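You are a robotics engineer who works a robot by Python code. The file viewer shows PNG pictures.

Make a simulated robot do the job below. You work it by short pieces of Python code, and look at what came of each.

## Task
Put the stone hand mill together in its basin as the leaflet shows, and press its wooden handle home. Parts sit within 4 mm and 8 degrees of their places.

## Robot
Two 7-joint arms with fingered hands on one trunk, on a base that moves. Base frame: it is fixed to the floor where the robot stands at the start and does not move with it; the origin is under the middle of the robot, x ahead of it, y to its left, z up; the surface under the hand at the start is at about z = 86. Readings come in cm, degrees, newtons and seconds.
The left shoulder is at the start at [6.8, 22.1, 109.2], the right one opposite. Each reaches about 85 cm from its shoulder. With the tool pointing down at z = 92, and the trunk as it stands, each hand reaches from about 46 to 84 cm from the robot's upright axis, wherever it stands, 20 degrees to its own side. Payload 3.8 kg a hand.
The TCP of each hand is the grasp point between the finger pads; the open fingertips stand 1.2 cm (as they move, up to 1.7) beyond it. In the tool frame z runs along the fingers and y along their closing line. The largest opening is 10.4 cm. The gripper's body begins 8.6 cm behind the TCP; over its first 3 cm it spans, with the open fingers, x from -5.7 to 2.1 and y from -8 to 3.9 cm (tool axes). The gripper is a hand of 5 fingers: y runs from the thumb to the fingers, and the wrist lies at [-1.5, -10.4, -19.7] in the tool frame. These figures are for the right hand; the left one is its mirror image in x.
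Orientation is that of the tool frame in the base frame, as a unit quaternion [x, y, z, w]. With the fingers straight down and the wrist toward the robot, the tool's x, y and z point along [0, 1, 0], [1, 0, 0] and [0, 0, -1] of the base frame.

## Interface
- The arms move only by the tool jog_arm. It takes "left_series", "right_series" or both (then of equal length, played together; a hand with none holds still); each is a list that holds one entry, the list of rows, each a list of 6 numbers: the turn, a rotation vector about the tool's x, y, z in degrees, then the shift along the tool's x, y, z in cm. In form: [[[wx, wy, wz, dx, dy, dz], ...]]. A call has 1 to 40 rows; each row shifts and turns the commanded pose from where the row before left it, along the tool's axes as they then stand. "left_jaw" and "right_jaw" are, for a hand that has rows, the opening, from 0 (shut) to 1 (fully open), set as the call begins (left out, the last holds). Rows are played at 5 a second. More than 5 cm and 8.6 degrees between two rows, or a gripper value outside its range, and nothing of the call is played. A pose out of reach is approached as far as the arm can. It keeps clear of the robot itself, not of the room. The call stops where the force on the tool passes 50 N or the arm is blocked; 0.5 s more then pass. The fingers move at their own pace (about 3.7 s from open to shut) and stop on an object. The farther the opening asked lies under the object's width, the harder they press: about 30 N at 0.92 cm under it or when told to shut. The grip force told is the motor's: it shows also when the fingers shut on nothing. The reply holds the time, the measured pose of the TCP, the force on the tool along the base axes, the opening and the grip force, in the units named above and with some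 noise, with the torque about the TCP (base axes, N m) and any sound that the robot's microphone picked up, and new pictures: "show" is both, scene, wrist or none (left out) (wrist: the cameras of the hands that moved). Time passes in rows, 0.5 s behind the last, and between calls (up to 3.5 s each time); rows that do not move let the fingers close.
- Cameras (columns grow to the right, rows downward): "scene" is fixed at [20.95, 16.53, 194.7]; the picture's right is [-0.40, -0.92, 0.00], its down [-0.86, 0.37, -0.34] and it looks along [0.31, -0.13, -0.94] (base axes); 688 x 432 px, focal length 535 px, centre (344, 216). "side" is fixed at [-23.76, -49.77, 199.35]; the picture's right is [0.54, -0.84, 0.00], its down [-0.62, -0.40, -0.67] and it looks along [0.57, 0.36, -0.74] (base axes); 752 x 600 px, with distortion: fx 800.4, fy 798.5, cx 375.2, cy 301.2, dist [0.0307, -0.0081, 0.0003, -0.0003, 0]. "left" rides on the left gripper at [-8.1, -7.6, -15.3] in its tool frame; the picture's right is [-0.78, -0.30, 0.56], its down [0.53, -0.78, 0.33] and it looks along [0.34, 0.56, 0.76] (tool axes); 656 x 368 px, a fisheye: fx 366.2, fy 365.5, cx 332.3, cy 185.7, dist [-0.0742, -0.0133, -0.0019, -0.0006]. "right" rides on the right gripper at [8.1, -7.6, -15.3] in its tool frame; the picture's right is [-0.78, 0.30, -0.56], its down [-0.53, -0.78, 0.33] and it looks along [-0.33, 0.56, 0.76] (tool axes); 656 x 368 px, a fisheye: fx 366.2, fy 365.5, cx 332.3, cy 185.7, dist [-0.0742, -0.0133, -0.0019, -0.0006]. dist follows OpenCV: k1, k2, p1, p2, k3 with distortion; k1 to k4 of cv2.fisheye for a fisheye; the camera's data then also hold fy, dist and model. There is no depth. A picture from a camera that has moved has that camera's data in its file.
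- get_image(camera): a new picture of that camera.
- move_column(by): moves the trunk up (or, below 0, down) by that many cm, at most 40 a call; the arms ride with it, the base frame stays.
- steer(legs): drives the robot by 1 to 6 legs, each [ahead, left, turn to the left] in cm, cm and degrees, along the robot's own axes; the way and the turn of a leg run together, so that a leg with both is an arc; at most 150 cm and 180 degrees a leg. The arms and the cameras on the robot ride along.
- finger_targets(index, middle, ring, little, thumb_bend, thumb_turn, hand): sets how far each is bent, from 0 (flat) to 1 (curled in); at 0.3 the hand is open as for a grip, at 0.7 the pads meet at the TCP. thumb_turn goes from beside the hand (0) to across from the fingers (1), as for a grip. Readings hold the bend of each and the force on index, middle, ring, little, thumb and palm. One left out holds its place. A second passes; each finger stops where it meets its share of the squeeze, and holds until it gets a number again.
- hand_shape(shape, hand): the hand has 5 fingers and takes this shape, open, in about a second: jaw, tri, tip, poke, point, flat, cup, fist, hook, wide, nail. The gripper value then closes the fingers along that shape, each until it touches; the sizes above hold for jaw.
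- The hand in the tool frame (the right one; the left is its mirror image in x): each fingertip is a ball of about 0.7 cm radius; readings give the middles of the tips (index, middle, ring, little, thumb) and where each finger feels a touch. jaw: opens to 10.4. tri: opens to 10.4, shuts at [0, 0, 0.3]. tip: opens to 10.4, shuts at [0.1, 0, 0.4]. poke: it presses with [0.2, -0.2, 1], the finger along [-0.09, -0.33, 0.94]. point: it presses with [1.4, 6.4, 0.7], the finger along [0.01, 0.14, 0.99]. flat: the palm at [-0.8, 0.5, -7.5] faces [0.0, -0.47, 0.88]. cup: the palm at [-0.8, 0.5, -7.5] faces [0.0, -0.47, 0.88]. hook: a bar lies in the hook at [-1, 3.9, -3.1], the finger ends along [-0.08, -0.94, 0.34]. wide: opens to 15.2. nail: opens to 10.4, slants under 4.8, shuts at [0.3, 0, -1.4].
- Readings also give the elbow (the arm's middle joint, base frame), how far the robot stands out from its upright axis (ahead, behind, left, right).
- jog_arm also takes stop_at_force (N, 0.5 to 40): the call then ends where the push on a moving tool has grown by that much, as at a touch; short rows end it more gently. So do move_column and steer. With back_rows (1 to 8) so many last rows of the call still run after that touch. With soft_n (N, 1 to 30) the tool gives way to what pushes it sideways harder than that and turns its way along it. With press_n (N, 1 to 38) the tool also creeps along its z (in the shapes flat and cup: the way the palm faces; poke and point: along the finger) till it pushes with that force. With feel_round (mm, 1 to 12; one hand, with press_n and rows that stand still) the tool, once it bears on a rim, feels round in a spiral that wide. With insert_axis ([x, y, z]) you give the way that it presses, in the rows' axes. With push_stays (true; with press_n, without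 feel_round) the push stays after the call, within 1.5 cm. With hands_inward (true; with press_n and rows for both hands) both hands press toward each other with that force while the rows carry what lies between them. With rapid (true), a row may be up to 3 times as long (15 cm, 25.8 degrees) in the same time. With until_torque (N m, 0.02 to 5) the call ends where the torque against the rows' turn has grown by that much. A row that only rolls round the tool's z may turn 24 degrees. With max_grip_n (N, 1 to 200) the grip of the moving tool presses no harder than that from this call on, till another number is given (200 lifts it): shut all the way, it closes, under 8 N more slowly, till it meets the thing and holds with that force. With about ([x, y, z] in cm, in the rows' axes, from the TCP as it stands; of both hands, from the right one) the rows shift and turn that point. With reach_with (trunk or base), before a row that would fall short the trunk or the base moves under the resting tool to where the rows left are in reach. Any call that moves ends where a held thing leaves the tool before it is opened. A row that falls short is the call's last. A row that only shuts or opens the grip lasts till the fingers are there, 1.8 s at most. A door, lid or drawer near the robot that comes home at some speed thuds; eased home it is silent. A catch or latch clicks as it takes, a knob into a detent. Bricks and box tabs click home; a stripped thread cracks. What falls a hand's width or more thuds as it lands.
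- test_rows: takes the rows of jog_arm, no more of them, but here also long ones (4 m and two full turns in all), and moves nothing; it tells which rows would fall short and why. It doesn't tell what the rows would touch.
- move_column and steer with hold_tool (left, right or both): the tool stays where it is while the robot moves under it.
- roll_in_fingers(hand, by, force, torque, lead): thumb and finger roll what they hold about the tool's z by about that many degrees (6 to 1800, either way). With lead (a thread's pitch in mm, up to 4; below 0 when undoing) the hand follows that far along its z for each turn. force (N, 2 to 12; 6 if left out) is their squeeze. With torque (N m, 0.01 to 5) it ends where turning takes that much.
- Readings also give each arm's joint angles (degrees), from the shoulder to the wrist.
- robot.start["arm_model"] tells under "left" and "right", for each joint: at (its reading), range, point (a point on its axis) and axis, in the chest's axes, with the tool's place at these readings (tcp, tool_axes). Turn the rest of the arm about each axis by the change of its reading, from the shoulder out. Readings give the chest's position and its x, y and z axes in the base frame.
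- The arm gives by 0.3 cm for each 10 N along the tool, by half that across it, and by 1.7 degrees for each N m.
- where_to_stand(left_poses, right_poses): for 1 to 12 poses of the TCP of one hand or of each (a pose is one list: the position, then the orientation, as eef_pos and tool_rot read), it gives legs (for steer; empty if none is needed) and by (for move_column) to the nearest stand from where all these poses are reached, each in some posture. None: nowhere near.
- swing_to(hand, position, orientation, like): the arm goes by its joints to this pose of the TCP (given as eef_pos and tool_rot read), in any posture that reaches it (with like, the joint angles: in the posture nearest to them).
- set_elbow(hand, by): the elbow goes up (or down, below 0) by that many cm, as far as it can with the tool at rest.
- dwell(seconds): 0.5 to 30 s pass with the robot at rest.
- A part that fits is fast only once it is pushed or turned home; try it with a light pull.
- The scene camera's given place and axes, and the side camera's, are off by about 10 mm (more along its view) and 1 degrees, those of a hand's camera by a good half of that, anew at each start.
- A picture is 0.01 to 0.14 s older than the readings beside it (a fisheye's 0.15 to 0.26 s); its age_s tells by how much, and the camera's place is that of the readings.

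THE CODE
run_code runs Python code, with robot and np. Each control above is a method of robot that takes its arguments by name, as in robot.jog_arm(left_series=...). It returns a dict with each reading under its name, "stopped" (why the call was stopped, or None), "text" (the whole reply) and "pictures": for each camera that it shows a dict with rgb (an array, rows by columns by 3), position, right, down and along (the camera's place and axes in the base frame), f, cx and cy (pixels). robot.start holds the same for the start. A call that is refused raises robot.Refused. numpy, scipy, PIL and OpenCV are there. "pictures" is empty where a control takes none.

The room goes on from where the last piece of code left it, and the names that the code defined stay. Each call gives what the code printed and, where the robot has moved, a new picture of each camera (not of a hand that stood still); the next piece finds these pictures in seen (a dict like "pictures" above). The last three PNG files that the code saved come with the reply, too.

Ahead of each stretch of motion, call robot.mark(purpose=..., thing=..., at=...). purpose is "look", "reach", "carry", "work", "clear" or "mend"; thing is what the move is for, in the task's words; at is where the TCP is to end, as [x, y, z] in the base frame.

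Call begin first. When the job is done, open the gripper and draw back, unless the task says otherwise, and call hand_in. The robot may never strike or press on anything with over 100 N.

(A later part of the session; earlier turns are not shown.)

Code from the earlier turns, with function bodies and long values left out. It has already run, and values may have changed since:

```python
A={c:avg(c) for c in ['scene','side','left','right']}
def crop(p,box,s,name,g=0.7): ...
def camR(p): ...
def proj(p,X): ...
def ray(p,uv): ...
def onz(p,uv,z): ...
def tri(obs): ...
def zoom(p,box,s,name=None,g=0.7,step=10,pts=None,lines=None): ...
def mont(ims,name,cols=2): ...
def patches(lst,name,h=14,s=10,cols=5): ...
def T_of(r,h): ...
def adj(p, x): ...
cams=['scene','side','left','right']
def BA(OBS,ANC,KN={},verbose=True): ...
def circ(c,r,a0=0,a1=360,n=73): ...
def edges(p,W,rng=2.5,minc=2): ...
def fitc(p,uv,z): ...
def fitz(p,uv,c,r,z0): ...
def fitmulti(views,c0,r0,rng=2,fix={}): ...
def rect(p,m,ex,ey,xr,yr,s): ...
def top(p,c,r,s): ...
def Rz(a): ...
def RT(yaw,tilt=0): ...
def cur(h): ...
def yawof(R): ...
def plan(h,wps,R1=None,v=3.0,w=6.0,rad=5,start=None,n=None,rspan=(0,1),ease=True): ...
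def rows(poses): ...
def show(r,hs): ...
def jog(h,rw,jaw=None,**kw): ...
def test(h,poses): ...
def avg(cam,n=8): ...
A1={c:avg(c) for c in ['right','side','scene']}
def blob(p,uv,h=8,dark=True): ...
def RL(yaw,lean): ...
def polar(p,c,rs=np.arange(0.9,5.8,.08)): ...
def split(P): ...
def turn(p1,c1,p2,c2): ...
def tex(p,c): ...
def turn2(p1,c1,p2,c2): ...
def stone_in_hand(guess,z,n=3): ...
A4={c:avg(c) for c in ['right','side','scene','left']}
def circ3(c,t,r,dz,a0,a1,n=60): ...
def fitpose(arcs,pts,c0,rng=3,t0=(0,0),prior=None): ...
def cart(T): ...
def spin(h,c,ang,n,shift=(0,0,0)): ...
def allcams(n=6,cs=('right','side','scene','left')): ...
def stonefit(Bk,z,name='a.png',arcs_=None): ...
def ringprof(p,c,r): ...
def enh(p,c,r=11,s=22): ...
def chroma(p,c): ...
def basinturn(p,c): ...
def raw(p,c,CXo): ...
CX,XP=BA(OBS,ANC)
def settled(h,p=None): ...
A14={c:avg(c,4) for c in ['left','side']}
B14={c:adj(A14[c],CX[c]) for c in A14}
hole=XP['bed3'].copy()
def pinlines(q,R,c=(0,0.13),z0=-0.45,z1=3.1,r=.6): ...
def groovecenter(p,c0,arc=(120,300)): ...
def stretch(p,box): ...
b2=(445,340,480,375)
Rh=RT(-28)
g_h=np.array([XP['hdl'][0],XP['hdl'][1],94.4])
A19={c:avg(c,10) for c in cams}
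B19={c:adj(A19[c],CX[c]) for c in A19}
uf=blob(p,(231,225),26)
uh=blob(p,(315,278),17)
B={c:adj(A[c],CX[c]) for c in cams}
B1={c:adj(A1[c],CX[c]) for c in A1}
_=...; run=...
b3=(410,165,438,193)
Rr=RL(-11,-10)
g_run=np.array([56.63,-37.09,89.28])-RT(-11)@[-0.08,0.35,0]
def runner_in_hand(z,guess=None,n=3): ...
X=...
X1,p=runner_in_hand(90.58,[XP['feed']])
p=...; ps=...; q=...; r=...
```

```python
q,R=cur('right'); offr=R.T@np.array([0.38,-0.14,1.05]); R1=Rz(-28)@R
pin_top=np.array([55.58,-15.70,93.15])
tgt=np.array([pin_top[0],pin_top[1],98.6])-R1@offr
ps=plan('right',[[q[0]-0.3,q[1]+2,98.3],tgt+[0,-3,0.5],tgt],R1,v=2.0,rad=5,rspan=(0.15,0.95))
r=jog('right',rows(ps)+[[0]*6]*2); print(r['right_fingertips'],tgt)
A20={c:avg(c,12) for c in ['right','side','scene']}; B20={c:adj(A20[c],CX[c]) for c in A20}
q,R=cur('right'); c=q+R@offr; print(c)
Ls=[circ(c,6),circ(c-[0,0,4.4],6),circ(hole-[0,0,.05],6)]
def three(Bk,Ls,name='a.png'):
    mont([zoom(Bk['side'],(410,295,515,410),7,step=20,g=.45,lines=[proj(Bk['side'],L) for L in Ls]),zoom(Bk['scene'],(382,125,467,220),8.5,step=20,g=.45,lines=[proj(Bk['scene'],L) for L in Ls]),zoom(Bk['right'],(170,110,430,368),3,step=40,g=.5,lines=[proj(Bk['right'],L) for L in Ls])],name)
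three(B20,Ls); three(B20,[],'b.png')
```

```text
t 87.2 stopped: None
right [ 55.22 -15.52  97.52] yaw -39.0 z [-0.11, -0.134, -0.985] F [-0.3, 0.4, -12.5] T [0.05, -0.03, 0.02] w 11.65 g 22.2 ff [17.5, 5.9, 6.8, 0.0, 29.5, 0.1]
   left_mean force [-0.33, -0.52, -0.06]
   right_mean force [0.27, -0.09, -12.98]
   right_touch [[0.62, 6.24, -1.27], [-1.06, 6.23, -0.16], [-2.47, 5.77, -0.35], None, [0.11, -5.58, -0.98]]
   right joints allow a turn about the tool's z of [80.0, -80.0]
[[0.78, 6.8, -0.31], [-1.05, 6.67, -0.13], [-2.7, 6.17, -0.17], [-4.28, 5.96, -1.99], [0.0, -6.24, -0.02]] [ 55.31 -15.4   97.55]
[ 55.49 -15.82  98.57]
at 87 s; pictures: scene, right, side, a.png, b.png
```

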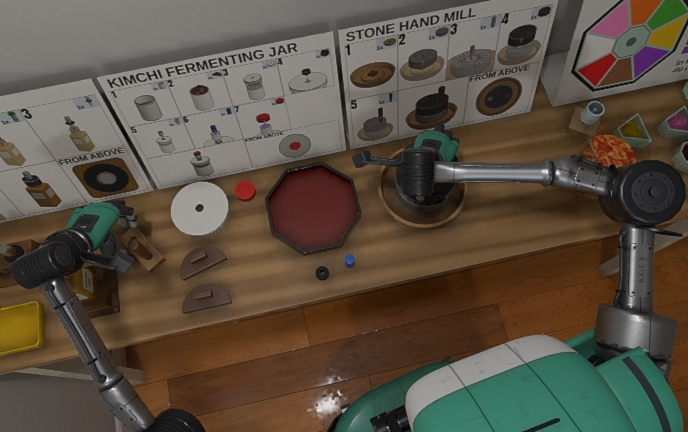

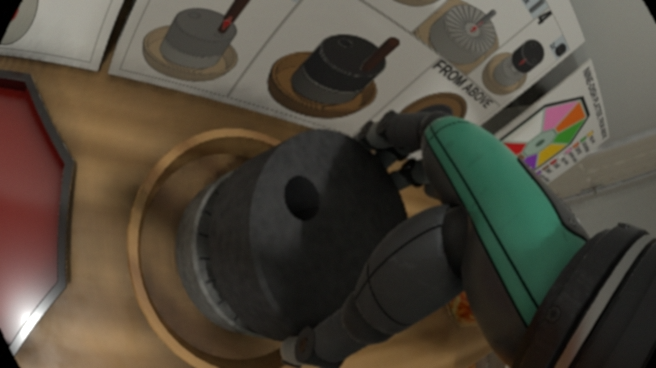

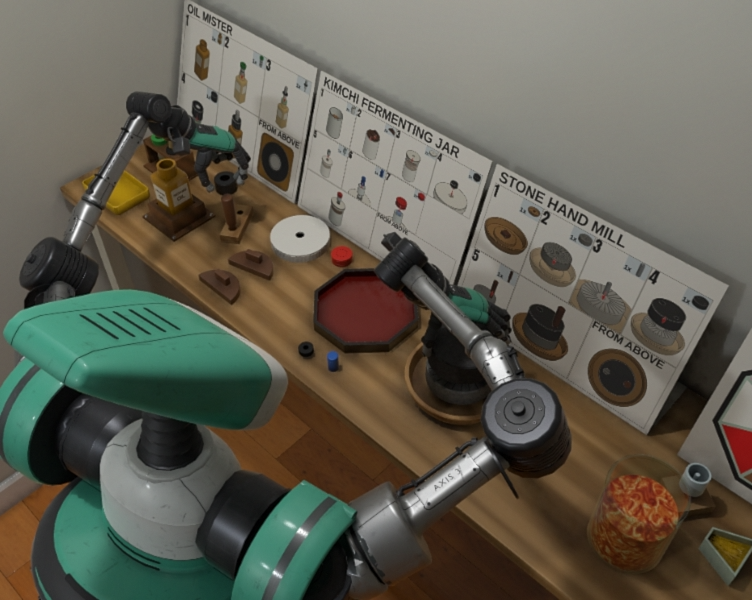

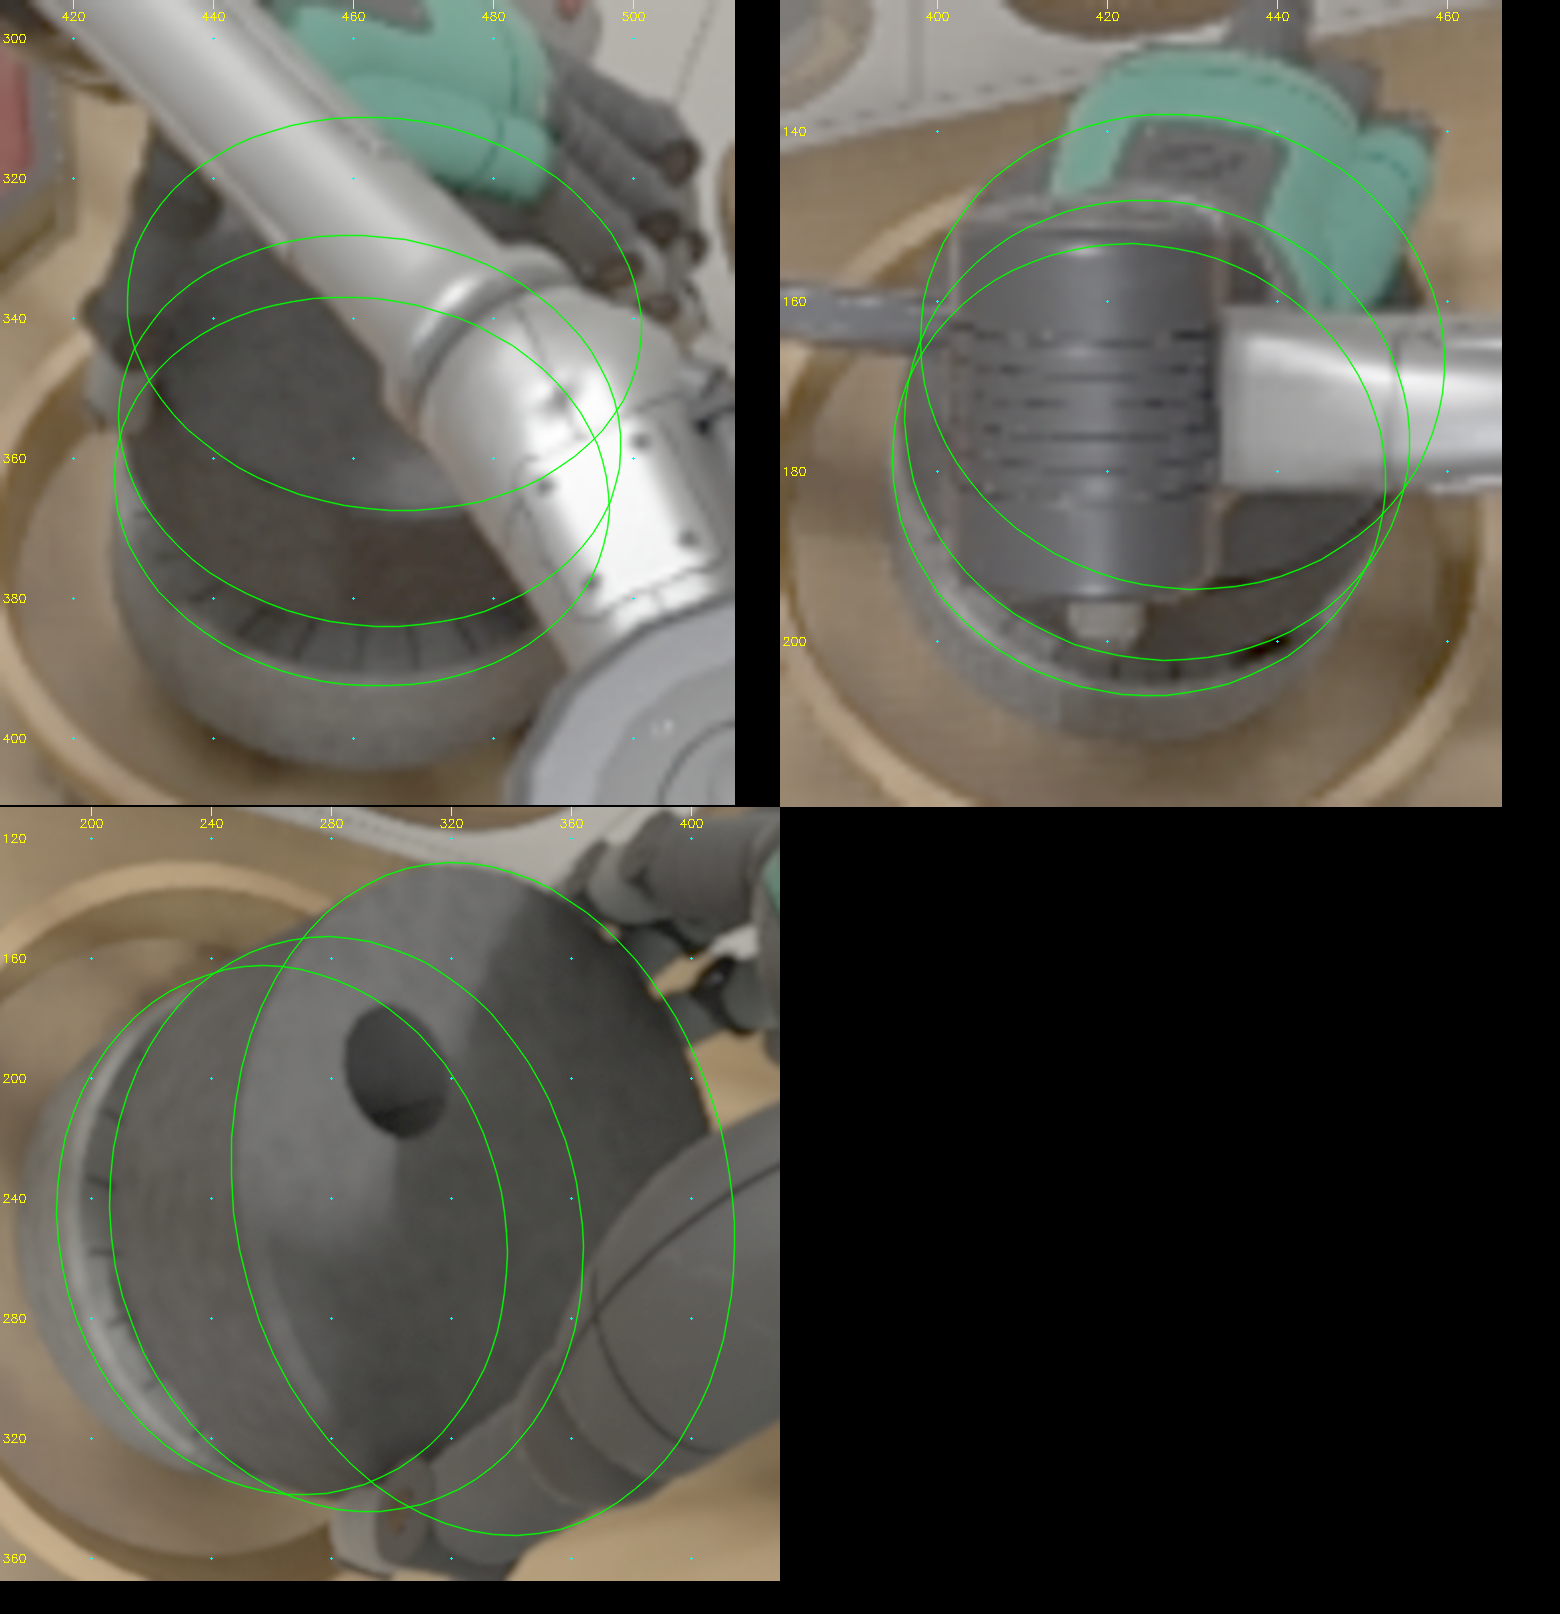

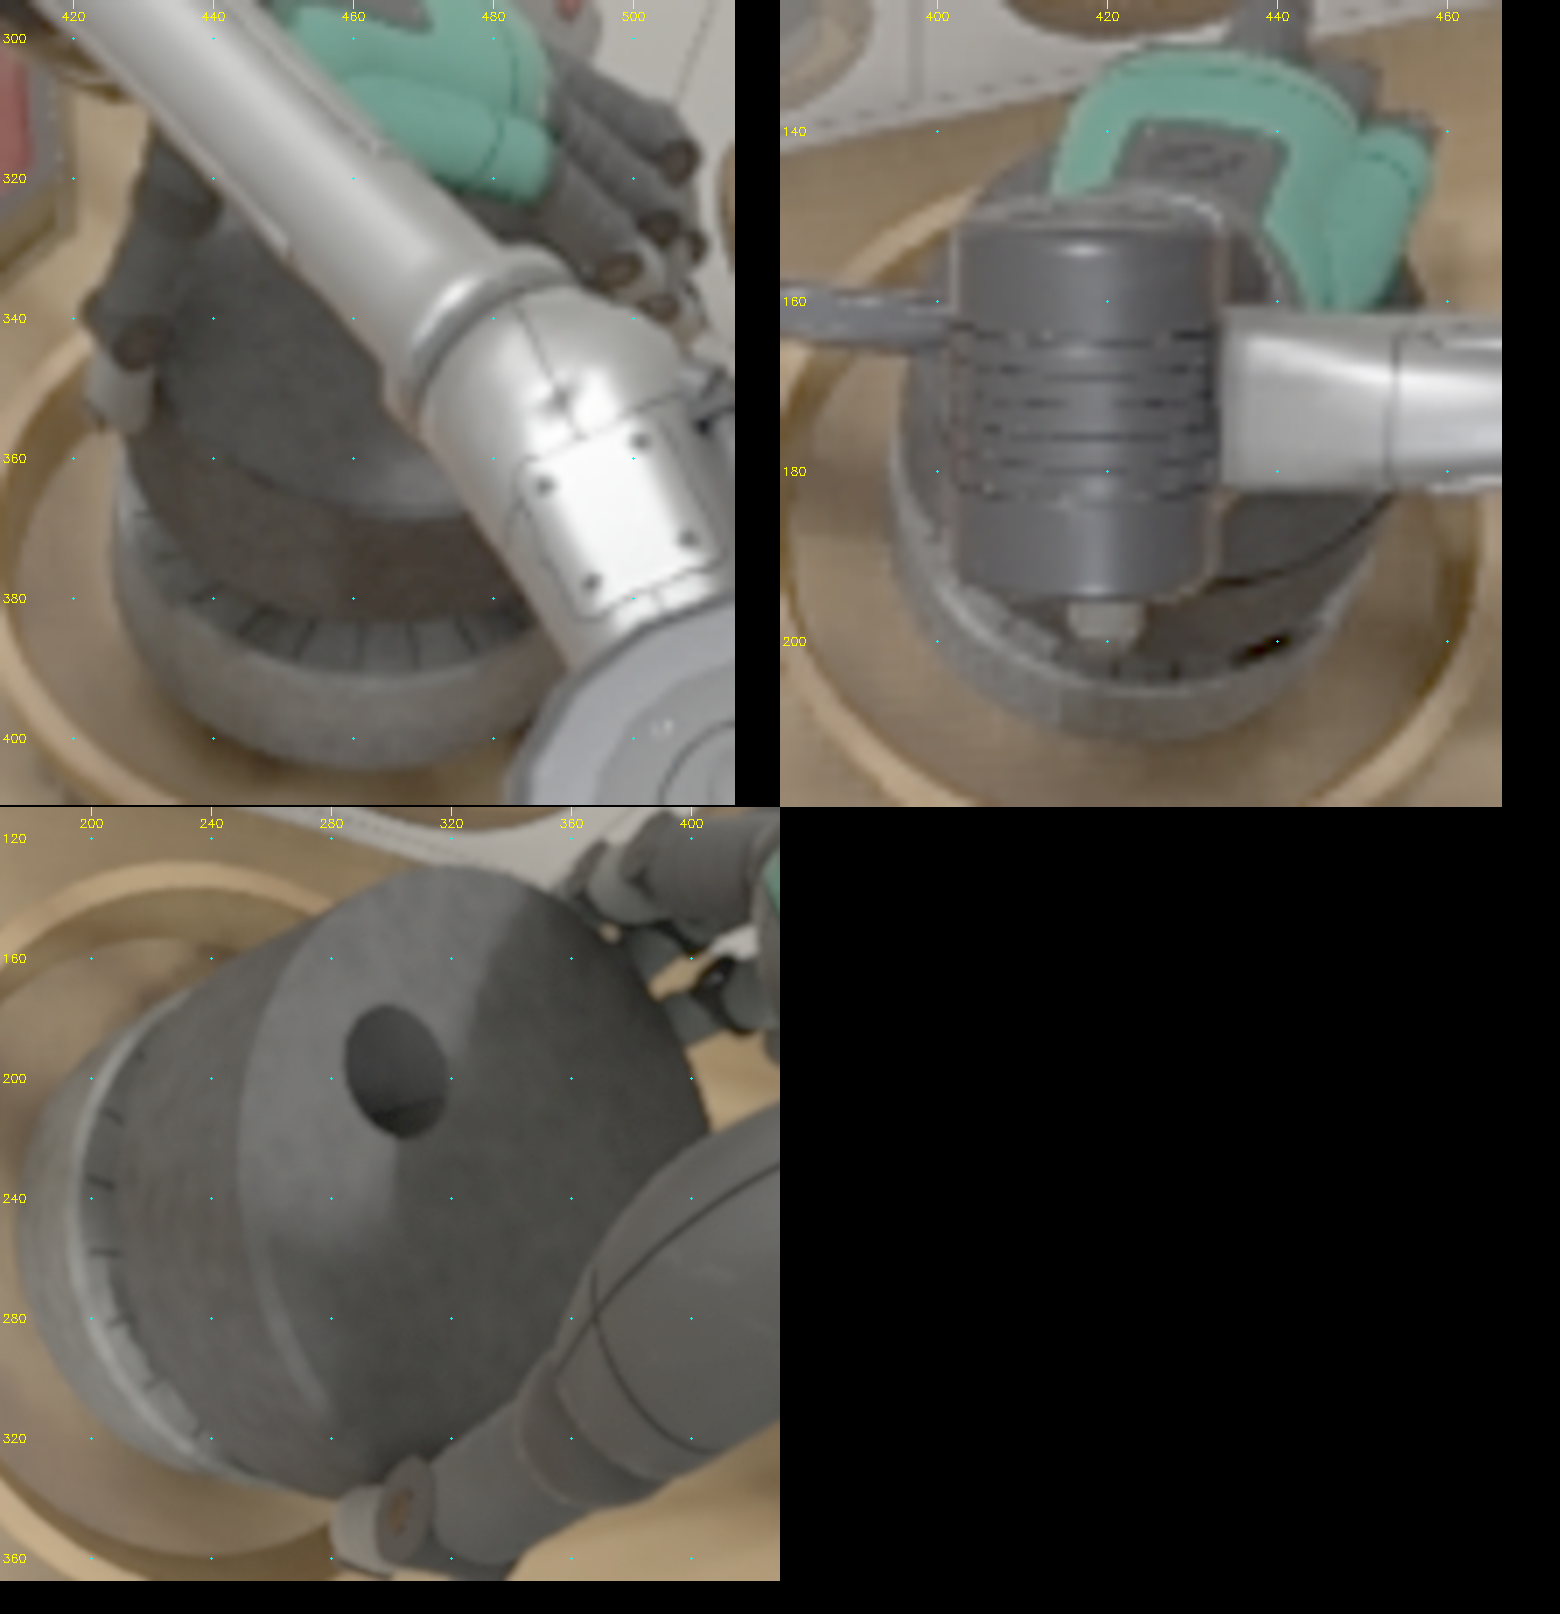

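```python
def runfit(Bk,c):
    H=4.35
    arcs=[(Bk['right'],5.92,0,(-10,110)),(Bk['right'],6,-H,(35,115)),(Bk['side'],6,-H,(145,230)),(Bk['side'],5.92,0,(170,220)),(Bk['scene'],6,-H,(60,100)),(Bk['scene'],5.92,0,(0,25)),(Bk['scene'],5.92,0,(165,205))]
    x,e=fitpose(arcs,[],c,prior=lambda x:np.r_[x[3:]*3,(x[2]-c[2])*.5]); print('all',x[:3],np.degrees(x[3:]),e,'bottom',circ3(x[:3],x[3:],0,-H,0,1)[0])
    x,e=fitpose(arcs[2:],[],c,prior=lambda x:np.r_[x[3:]*10,(x[2]-c[2])*2]); print('fixed',x[:3],np.degrees(x[3:]),e,'bottom',circ3(x[:3],x[3:],0,-H,0,1)[0])
    x,e=fitpose(arcs[:2],[],c,prior=lambda x:np.r_[x[3:]*10,(x[2]-c[2])*2]); print('hand',x[:3],np.degrees(x[3:]),e,'bottom',circ3(x[:3],x[3:],0,-H,0,1)[0])
    arcs=[(Bk['right'],6,-3.35,(45,105)),(Bk['side'],6,-3.35,(130,240)),(Bk['scene'],6,-3.35,(80,210))]
    for a,nm in [(arcs[1:],'fixed'),(arcs[:1],'hand')]:
        x,e=fitpose(a,[],[55.58,-15.75,91.62],prior=lambda x:np.r_[x[3:]*100,(x[2]-91.62)*20]); print('bed',nm,x[:3],e)
runfit(B20,c-[0,0,.05])
```

```text
all [ 55.51 -15.75  98.58] [1.65 0.21] 0.023400588920317933 bottom [ 55.49 -15.63  94.23]
fixed [ 55.53 -15.93  98.58] [4.7  0.81] 0.024327416239179334 bottom [ 55.47 -15.58  94.24]
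hand [ 55.56 -15.91  98.53] [-0.37 -0.01] 0.013502608769836222 bottom [ 55.56 -15.94  94.18]
bed fixed [ 55.62 -15.76  91.62] 0.014471098930666004
bed hand [ 55.45 -15.92  91.62] 0.05561840816033348
at 87 s; pictures: none, as the robot has not moved
```

```python
q,R=cur('right')
ps=[(q-[0,0,z],R) for z in np.arange(0,3.1,0.25)]
r=jog('right',rows(ps),stop_at_force=5); print(cur('right')[0]-q)
A21={c:avg(c,12) for c in ['right','side','scene']}; B21={c:adj(A21[c],CX[c]) for c in A21}
q,R=cur('right'); c=q+R@offr; print(c); runfit(B21,c); three(B21,[])
```

```text
t 90.0 stopped: stopped in row 11 (right hand): the force on the tool changed by as much as was asked; the commanded pose now lies on the row's line, as far along as the tool got
right [ 55.19 -15.56  95.44] yaw -39.0 z [-0.108, -0.135, -0.985] F [0.9, -0.1, -11.9] T [-0.04, -0.02, 0.01] w 11.66 g 22.0 ff [17.4, 5.2, 6.6, 0.0, 28.5, 0.0]
   right_touch [[0.6, 6.14, -1.1], [-1.01, 6.19, -0.07], [-2.48, 5.86, -0.37], None, [0.09, -5.68, -0.99]]
   right joints allow a turn about the tool's z of [80.0, -80.0]
   stopped in row 11 (right hand) the force on the tool changed by as much as was asked; the commanded pose now lies on the row's line, as far along as the tool got
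[-0.03 -0.04 -2.08]
[ 55.45 -15.86  96.49]
all [ 55.45 -15.94  96.39] [1.61 1.  ] 0.030932140987397716 bottom [ 55.37 -15.82  92.05]
fixed [ 55.52 -15.82  96.23] [-0.28  1.34] 0.020075734706115567 bottom [ 55.42 -15.84  91.88]
hand [ 55.55 -15.9   96.44] [0.19 3.16] 0.01867923833269769 bottom [ 55.31 -15.88  92.1 ]
bed fixed [ 55.63 -15.77  91.62] 0.014441775079747865
bed hand [ 55.42 -15.87  91.62] 0.05359303395020909
at 90 s; pictures: scene, right, side, a.png
```

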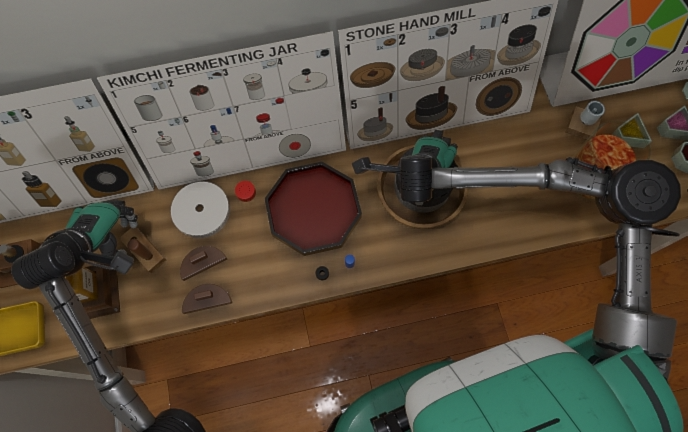

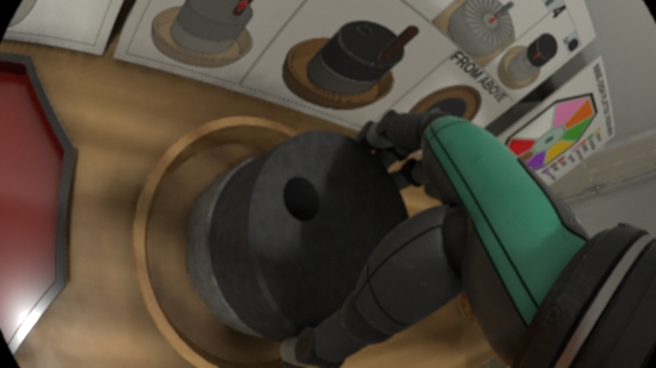

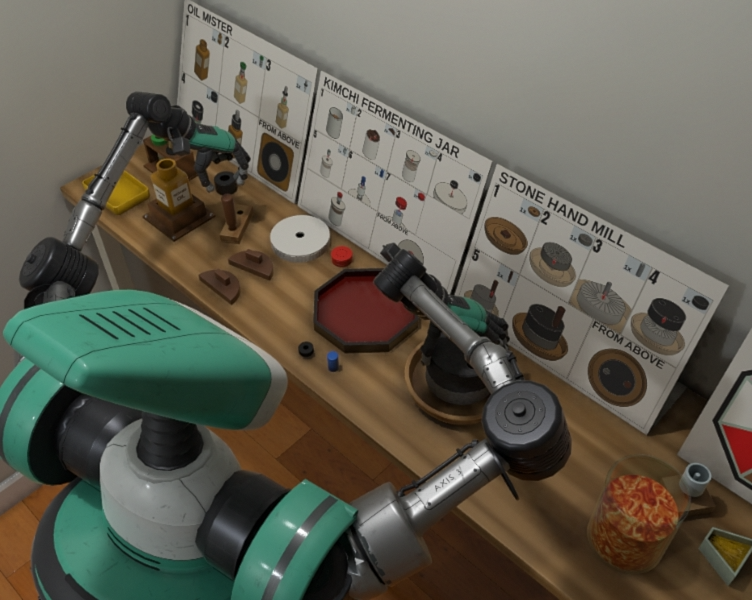

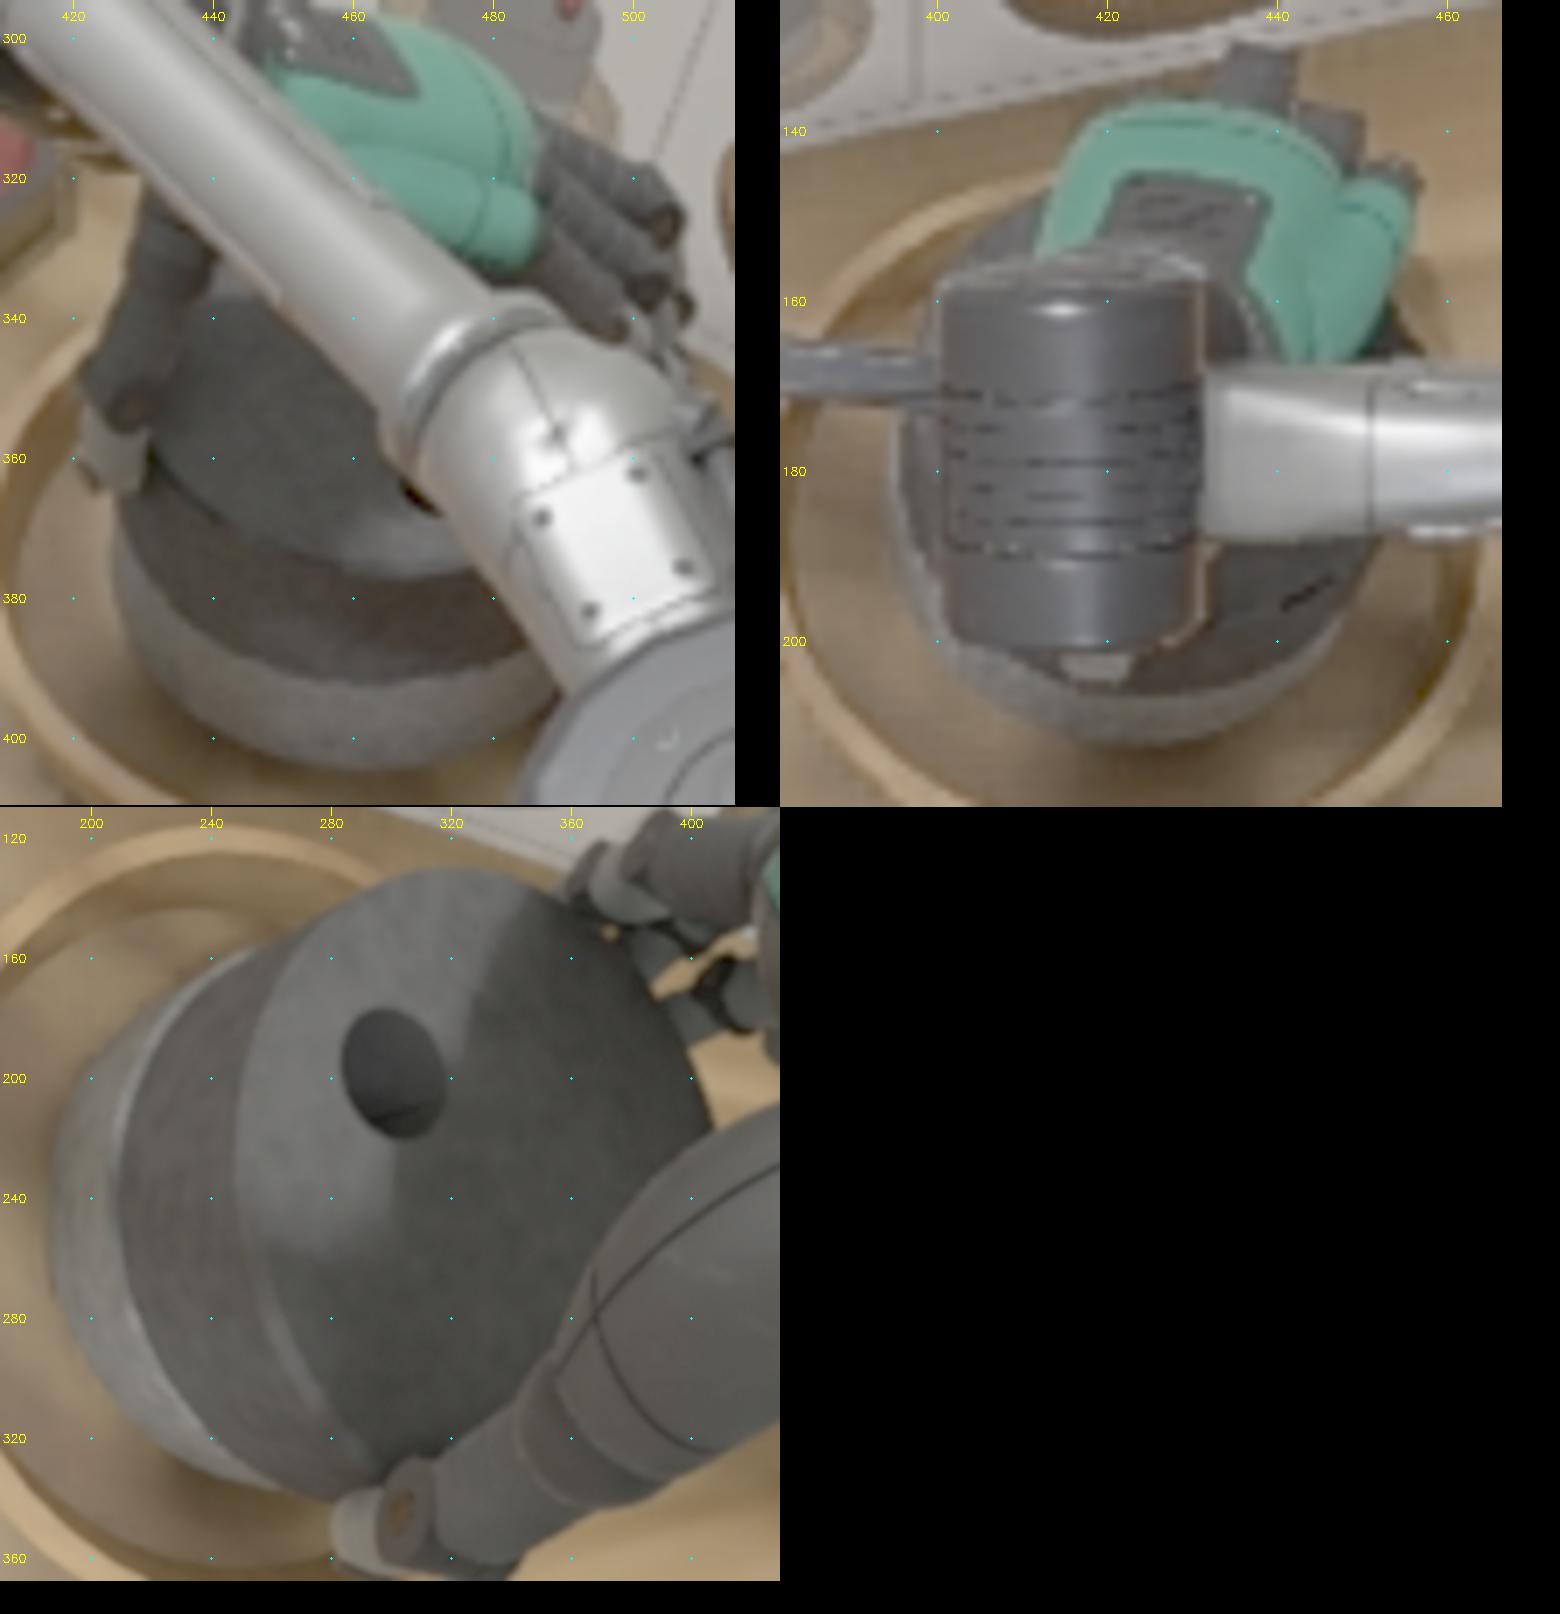

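```python
q,R=cur('right')
ps=[(q+np.array([0.08,0,-0.8])*t,R) for t in np.linspace(0,1,5)]
r=jog('right',rows(ps),stop_at_force=10); print(cur('right')[0]-q)
q,R=cur('right'); park=np.array([53,-38,104.])
ps=plan('right',[q+[0,0,8],park],RT(3),v=2.8,rad=4,rspan=(0.15,0.95)); print(test('right',ps).split('\n')[0])
if q[2]<95.45:
    robot.mark(purpose='clear',thing='dark upper stone',at=park.tolist())
    r=jog('right',[[0]*6]+rows(ps),jaw=0.92)
    A22={c:avg(c,12) for c in cams}; B22={c:adj(A22[c],CX[c]) for c in A22}
    g=np.array([53.2,-18.7,96.15]); gf=np.array([57.85,-12.95,96.15]); print({c:proj(B22[c],[g,gf]) for c in ['scene','side','right']})
    Ls=[circ([55.58,-15.76,96.05],6),circ([55.58,-15.76,91.65],6)]
    mont([zoom(B22['side'],(410,295,515,410),7,step=20,g=.45,lines=[proj(B22['side'],L) for L in Ls]),zoom(B22['scene'],(382,125,467,220),8.5,step=20,g=.45,lines=[proj(B22['scene'],L) for L in Ls])],'a.png')
```

```text
t 91.4 stopped: stopped in row 4 (right hand): the force on the tool changed by as much as was asked; the commanded pose now lies on the row's line, as far along as the tool got
right [ 55.26 -15.43  95.34] yaw -39.1 z [-0.105, -0.14, -0.984] F [-2.3, 0.7, -8.9] T [-0.05, 0.03, 0.04] w 11.71 g 22.3 ff [17.1, 5.2, 6.2, 0.0, 28.4, 0.1]
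   right_touch [[0.65, 6.11, -1.13], [-1.04, 6.23, -0.09], [-2.48, 5.72, -0.39], None, [-0.04, -5.68, -0.99]]
   right joints allow a turn about the tool's z of [80.0, -80.0]
   stopped in row 4 (right hand) the force on the tool changed by as much as was asked; the commanded pose now lies on the row's line, as far along as the tool got
[ 0.07  0.13 -0.1 ]
every row is in reach
t 97.1 stopped: None
right [ 52.86 -38.15 103.83] yaw 3.2 z [-0.002, 0.004, -1.0] F [-0.1, 0.3, 0.1] T [0.05, 0.03, 0.0] w 14.04 g 0.0 ff [0.1, 0.0, 0.0, 0.0, 0.1, 0.1]
   right joints allow a turn about the tool's z of [140.0, -10.0]
{'scene': array([[445.3 , 174.81],
       [408.98, 165.93]]), 'side': array([[472.02, 364.31],
       [454.87, 331.57]]), 'right': array([[ 69.88, 108.05],
       [ 70.23,  36.44]])}
at 97 s; pictures: scene, right, side, a.png
```

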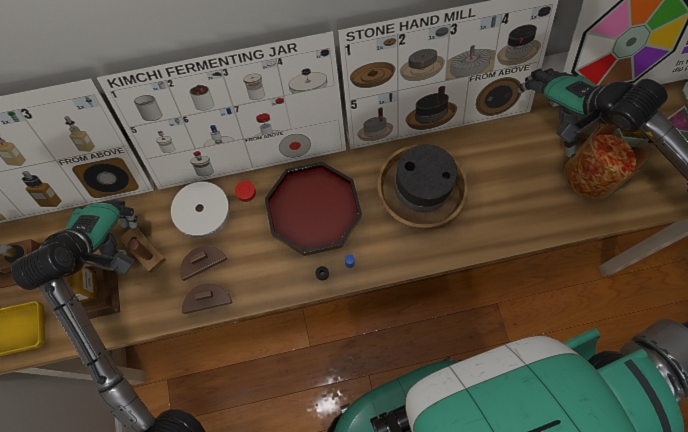

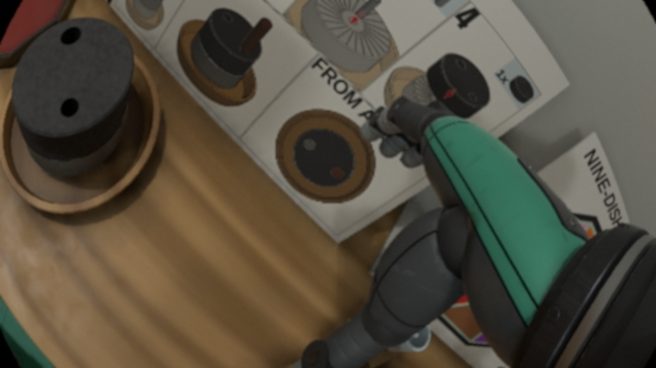

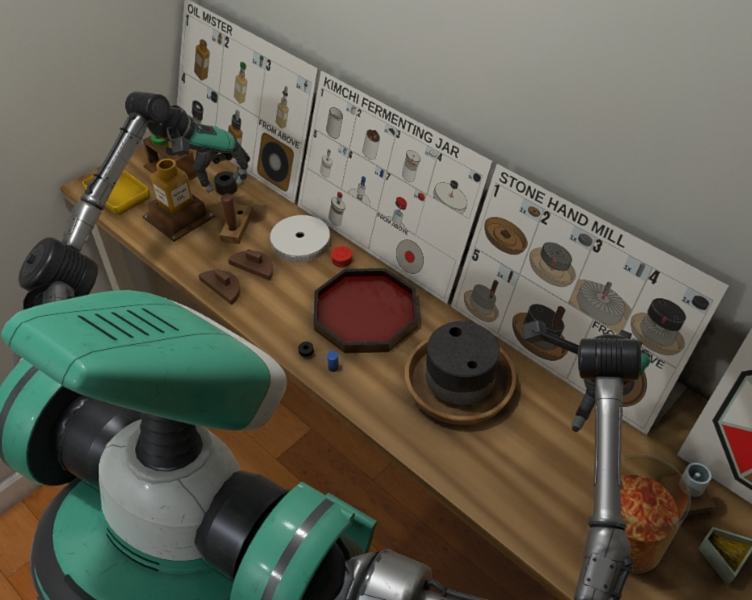

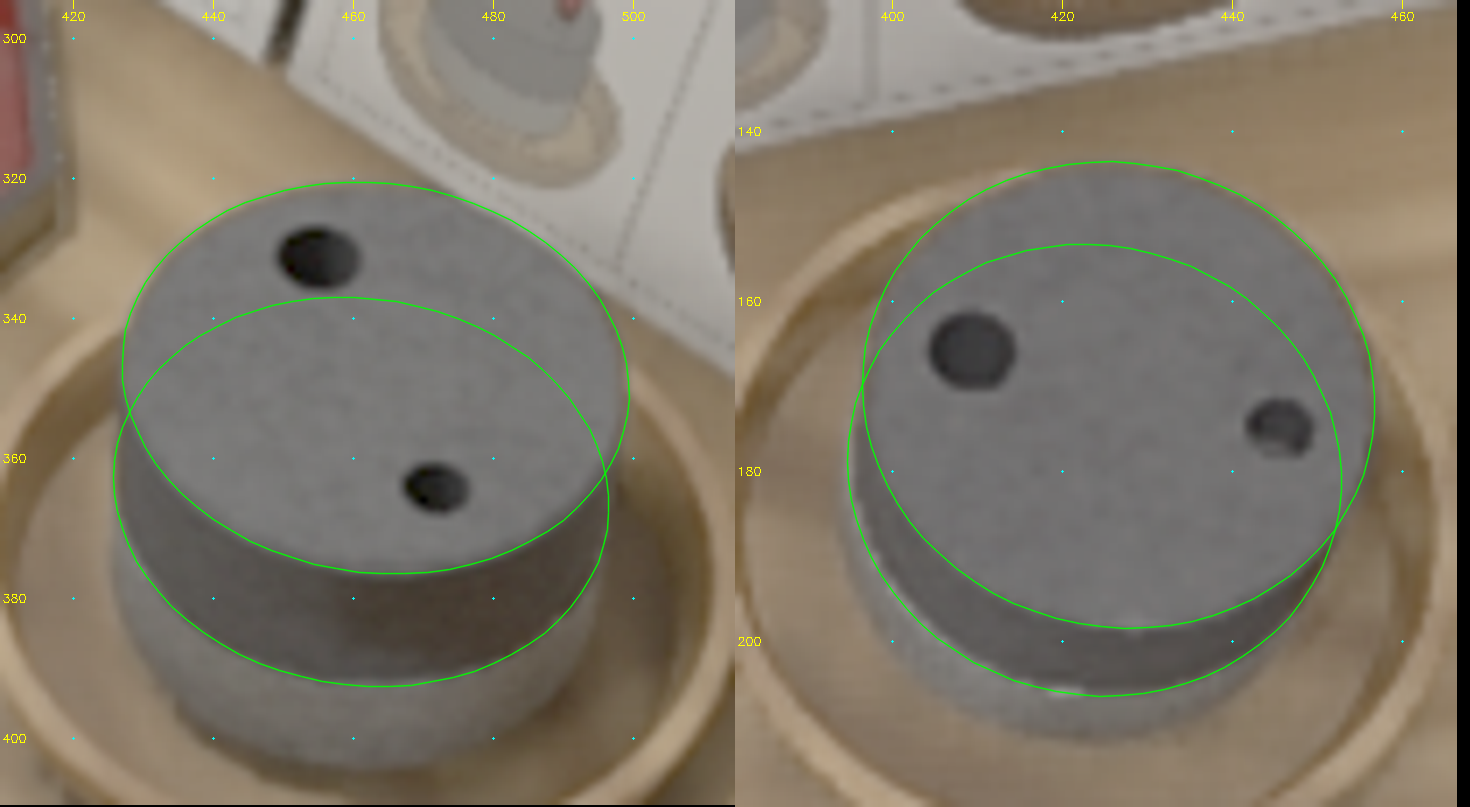

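```python
UH={c:blob(B22[c],proj(B22[c],g)[0],h_) for c,h_ in [('scene',7),('side',8),('right',16)]}
UF={c:blob(B22[c],proj(B22[c],gf)[0],h_) for c,h_ in [('scene',8),('side',9),('right',16)]}
hh2=tri([(B22[c],UH[c]) for c in ['scene','side']]); f2=tri([(B22[c],UF[c]) for c in ['scene','side']]); print(UH,hh2,f2,tri([(B22[c],UH[c]) for c in UH]))
hh2=hh2[0]; f2=f2[0]; print('centre',f2+(hh2-f2)*3.6/7.4,np.degrees(np.arctan2(*(hh2-f2)[[1,0]])))
ht=XP['hdl']
Ls=[circ(ht-[0,0,.15],1.13),circ([ht[0],ht[1],89.2],1.13),circ([ht[0],ht[1],87.9],.85)]
mont([zoom(B22['left'],(330,220,470,320),6,step=20,g=.55,lines=[proj(B22['left'],L) for L in Ls]),zoom(B22['left'],(330,220,470,320),6,step=20,g=.55),zoom(A14['left'],(300,180,510,330),4,step=20,g=.55,lines=[proj(B14['left'],L) for L in Ls]),zoom(A4['right'],(300,0,510,150),4,step=20,g=.55)],'a.png')
```

```text
{'scene': array([445.81, 174.75]), 'side': array([471.74, 364.28]), 'right': array([ 69.16, 107.15])} (array([ 53.09, -18.72,  96.32]), [array([-0. ,  0.1]), array([ 0.1, -0.1])]) (array([ 57.77, -12.99,  96.29]), [array([ 0., -0.]), array([-0.,  0.])]) (array([ 53.1 , -18.71,  96.34]), [array([-0.1,  0.1]), array([ 0.1, -0.3]), array([-0.2,  0.6])])
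centre [ 55.49 -15.78  96.3 ] -129.28950125251828
at 97 s; pictures: a.png
```

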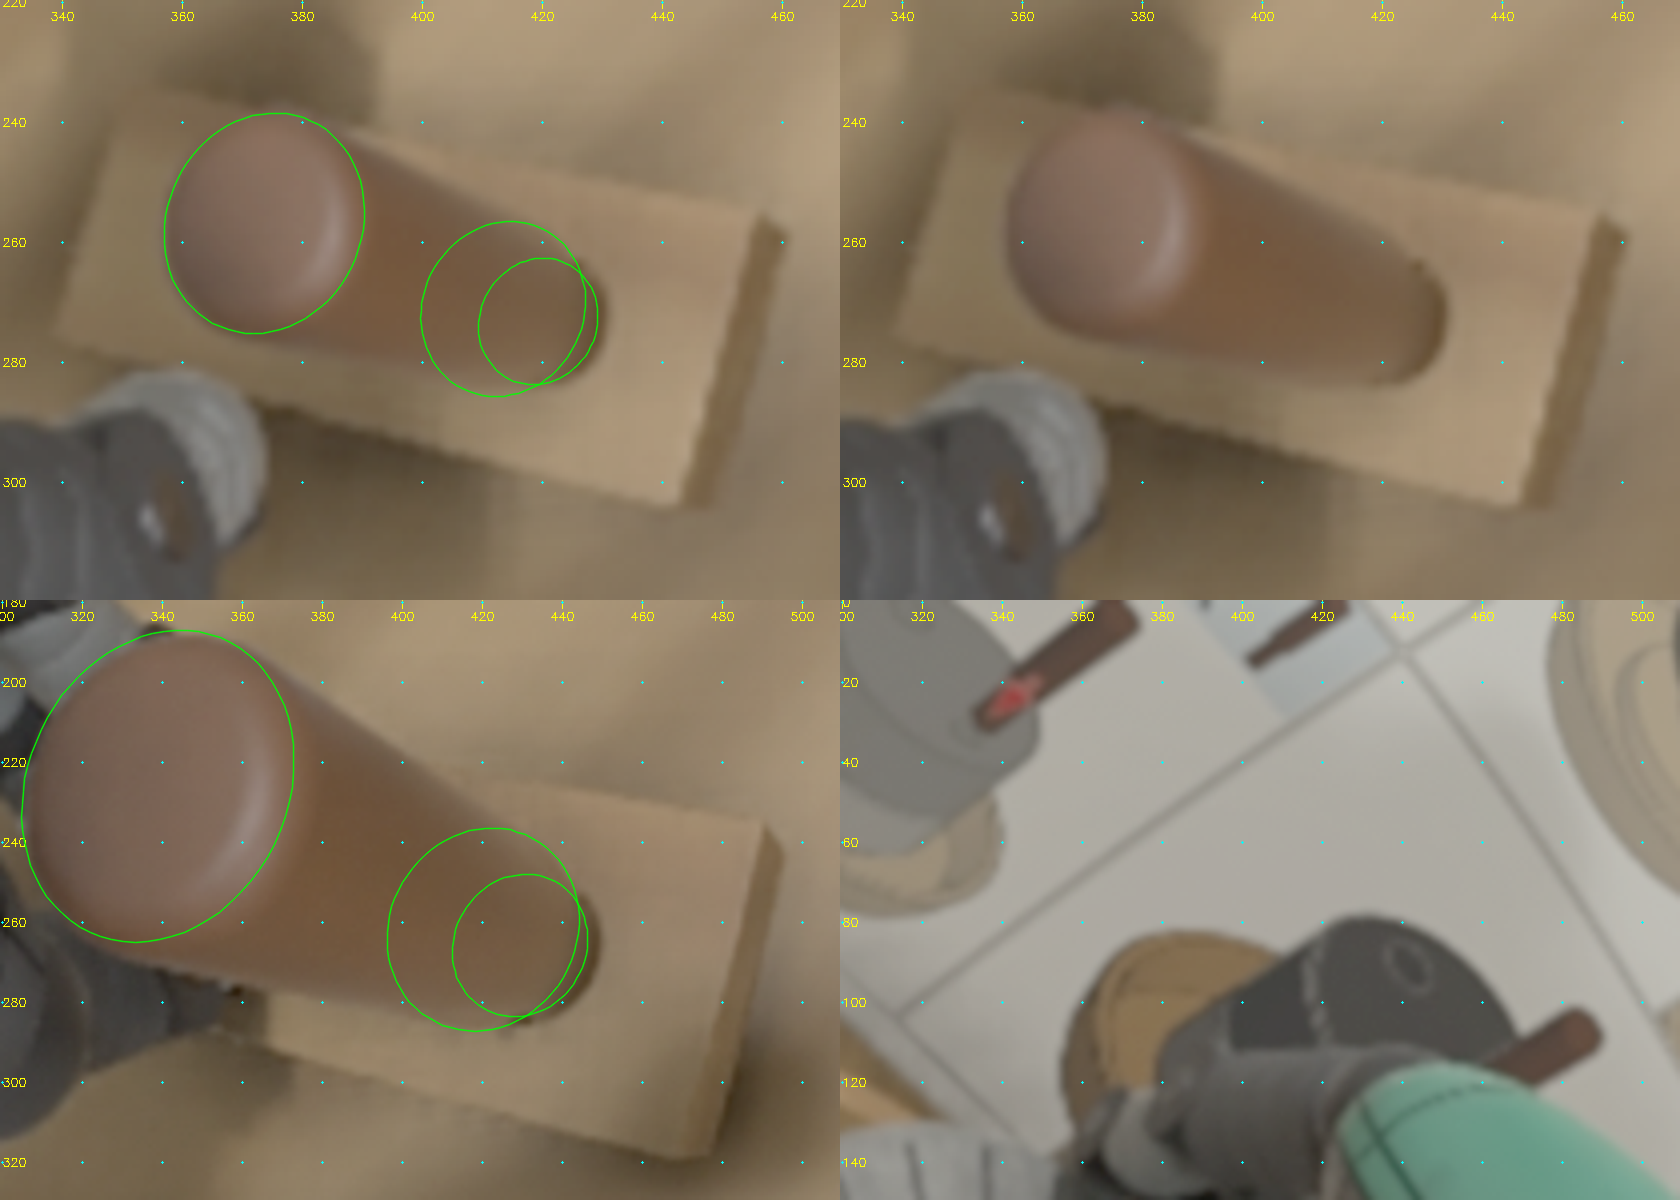

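```python
g_h=np.array([XP['hdl'][0],XP['hdl'][1],94.4])-Rh@[0,0.1,0]
robot.mark(purpose='reach',thing='wooden handle',at=g_h.tolist())
q=(cur('left')[0]+settled('left')[0])/2; print(q)
ps=plan('left',[g_h],Rh,v=1.4,start=(q,cur('left')[1]))
r=jog('left',rows(ps),jaw=0.37,stop_at_force=4); print(g_h)
if not r['stopped']:
    r=jog('left',[[0]*6]*5,jaw=0.08,max_grip_n=18); print(r['left_fingertips'],r['left_bend'])
A23={c:avg(c,5) for c in ['left','side']}; B23={c:adj(A23[c],CX[c]) for c in A23}
mont([zoom(A23['left'],(280,180,440,320),5,step=20,g=.6,lines=[proj(B23['left'],L) for L in Ls]),zoom(A23['side'],(200,170,270,250),9,lines=[proj(B23['side'],L) for L in Ls])],'a.png')
```

```text
[ 64.38  42.57 100.05]
t 99.8 stopped: None
left [64.36 42.49 94.37] yaw -28.2 z [0.003, 0.002, -1.0] F [0.2, -0.1, 0.0] T [0.02, 0.01, -0.04] w 3.96 g 0.1 ff [0.0, 0.0, 0.0, 0.1, 0.1, 0.0]
   left joints allow a turn about the tool's z of [30.0, -140.0]
[64.25 42.52 94.4 ]
t 101.8 stopped: None
left [64.37 42.47 94.38] yaw -28.2 z [0.003, 0.002, -1.0] F [-0.2, 0.2, 0.3] T [0.01, 0.02, 0.04] w 1.49 g 18.1 ff [8.3, 7.9, 0.0, 0.1, 16.3, 0.1]
   left_mean force [0.07, 0.06, -0.13]
   left_touch [[-0.69, 0.89, 0.42], [0.62, 1.08, 0.31], None, None, [-0.02, -1.09, 0.27]]
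   right_mean force [0.11, 0.16, -0.12]
   left joints allow a turn about the tool's z of [30.0, -140.0]
[[-0.95, 1.32, 0.35], [0.83, 1.42, 0.32], [2.51, -0.64, -6.44], [3.73, -0.61, -6.99], [-0.04, -1.57, 0.32]] [0.65, 0.65, 1.0, 1.0, 0.63, 1.0]
at 102 s; pictures: scene, left, side, a.png
```

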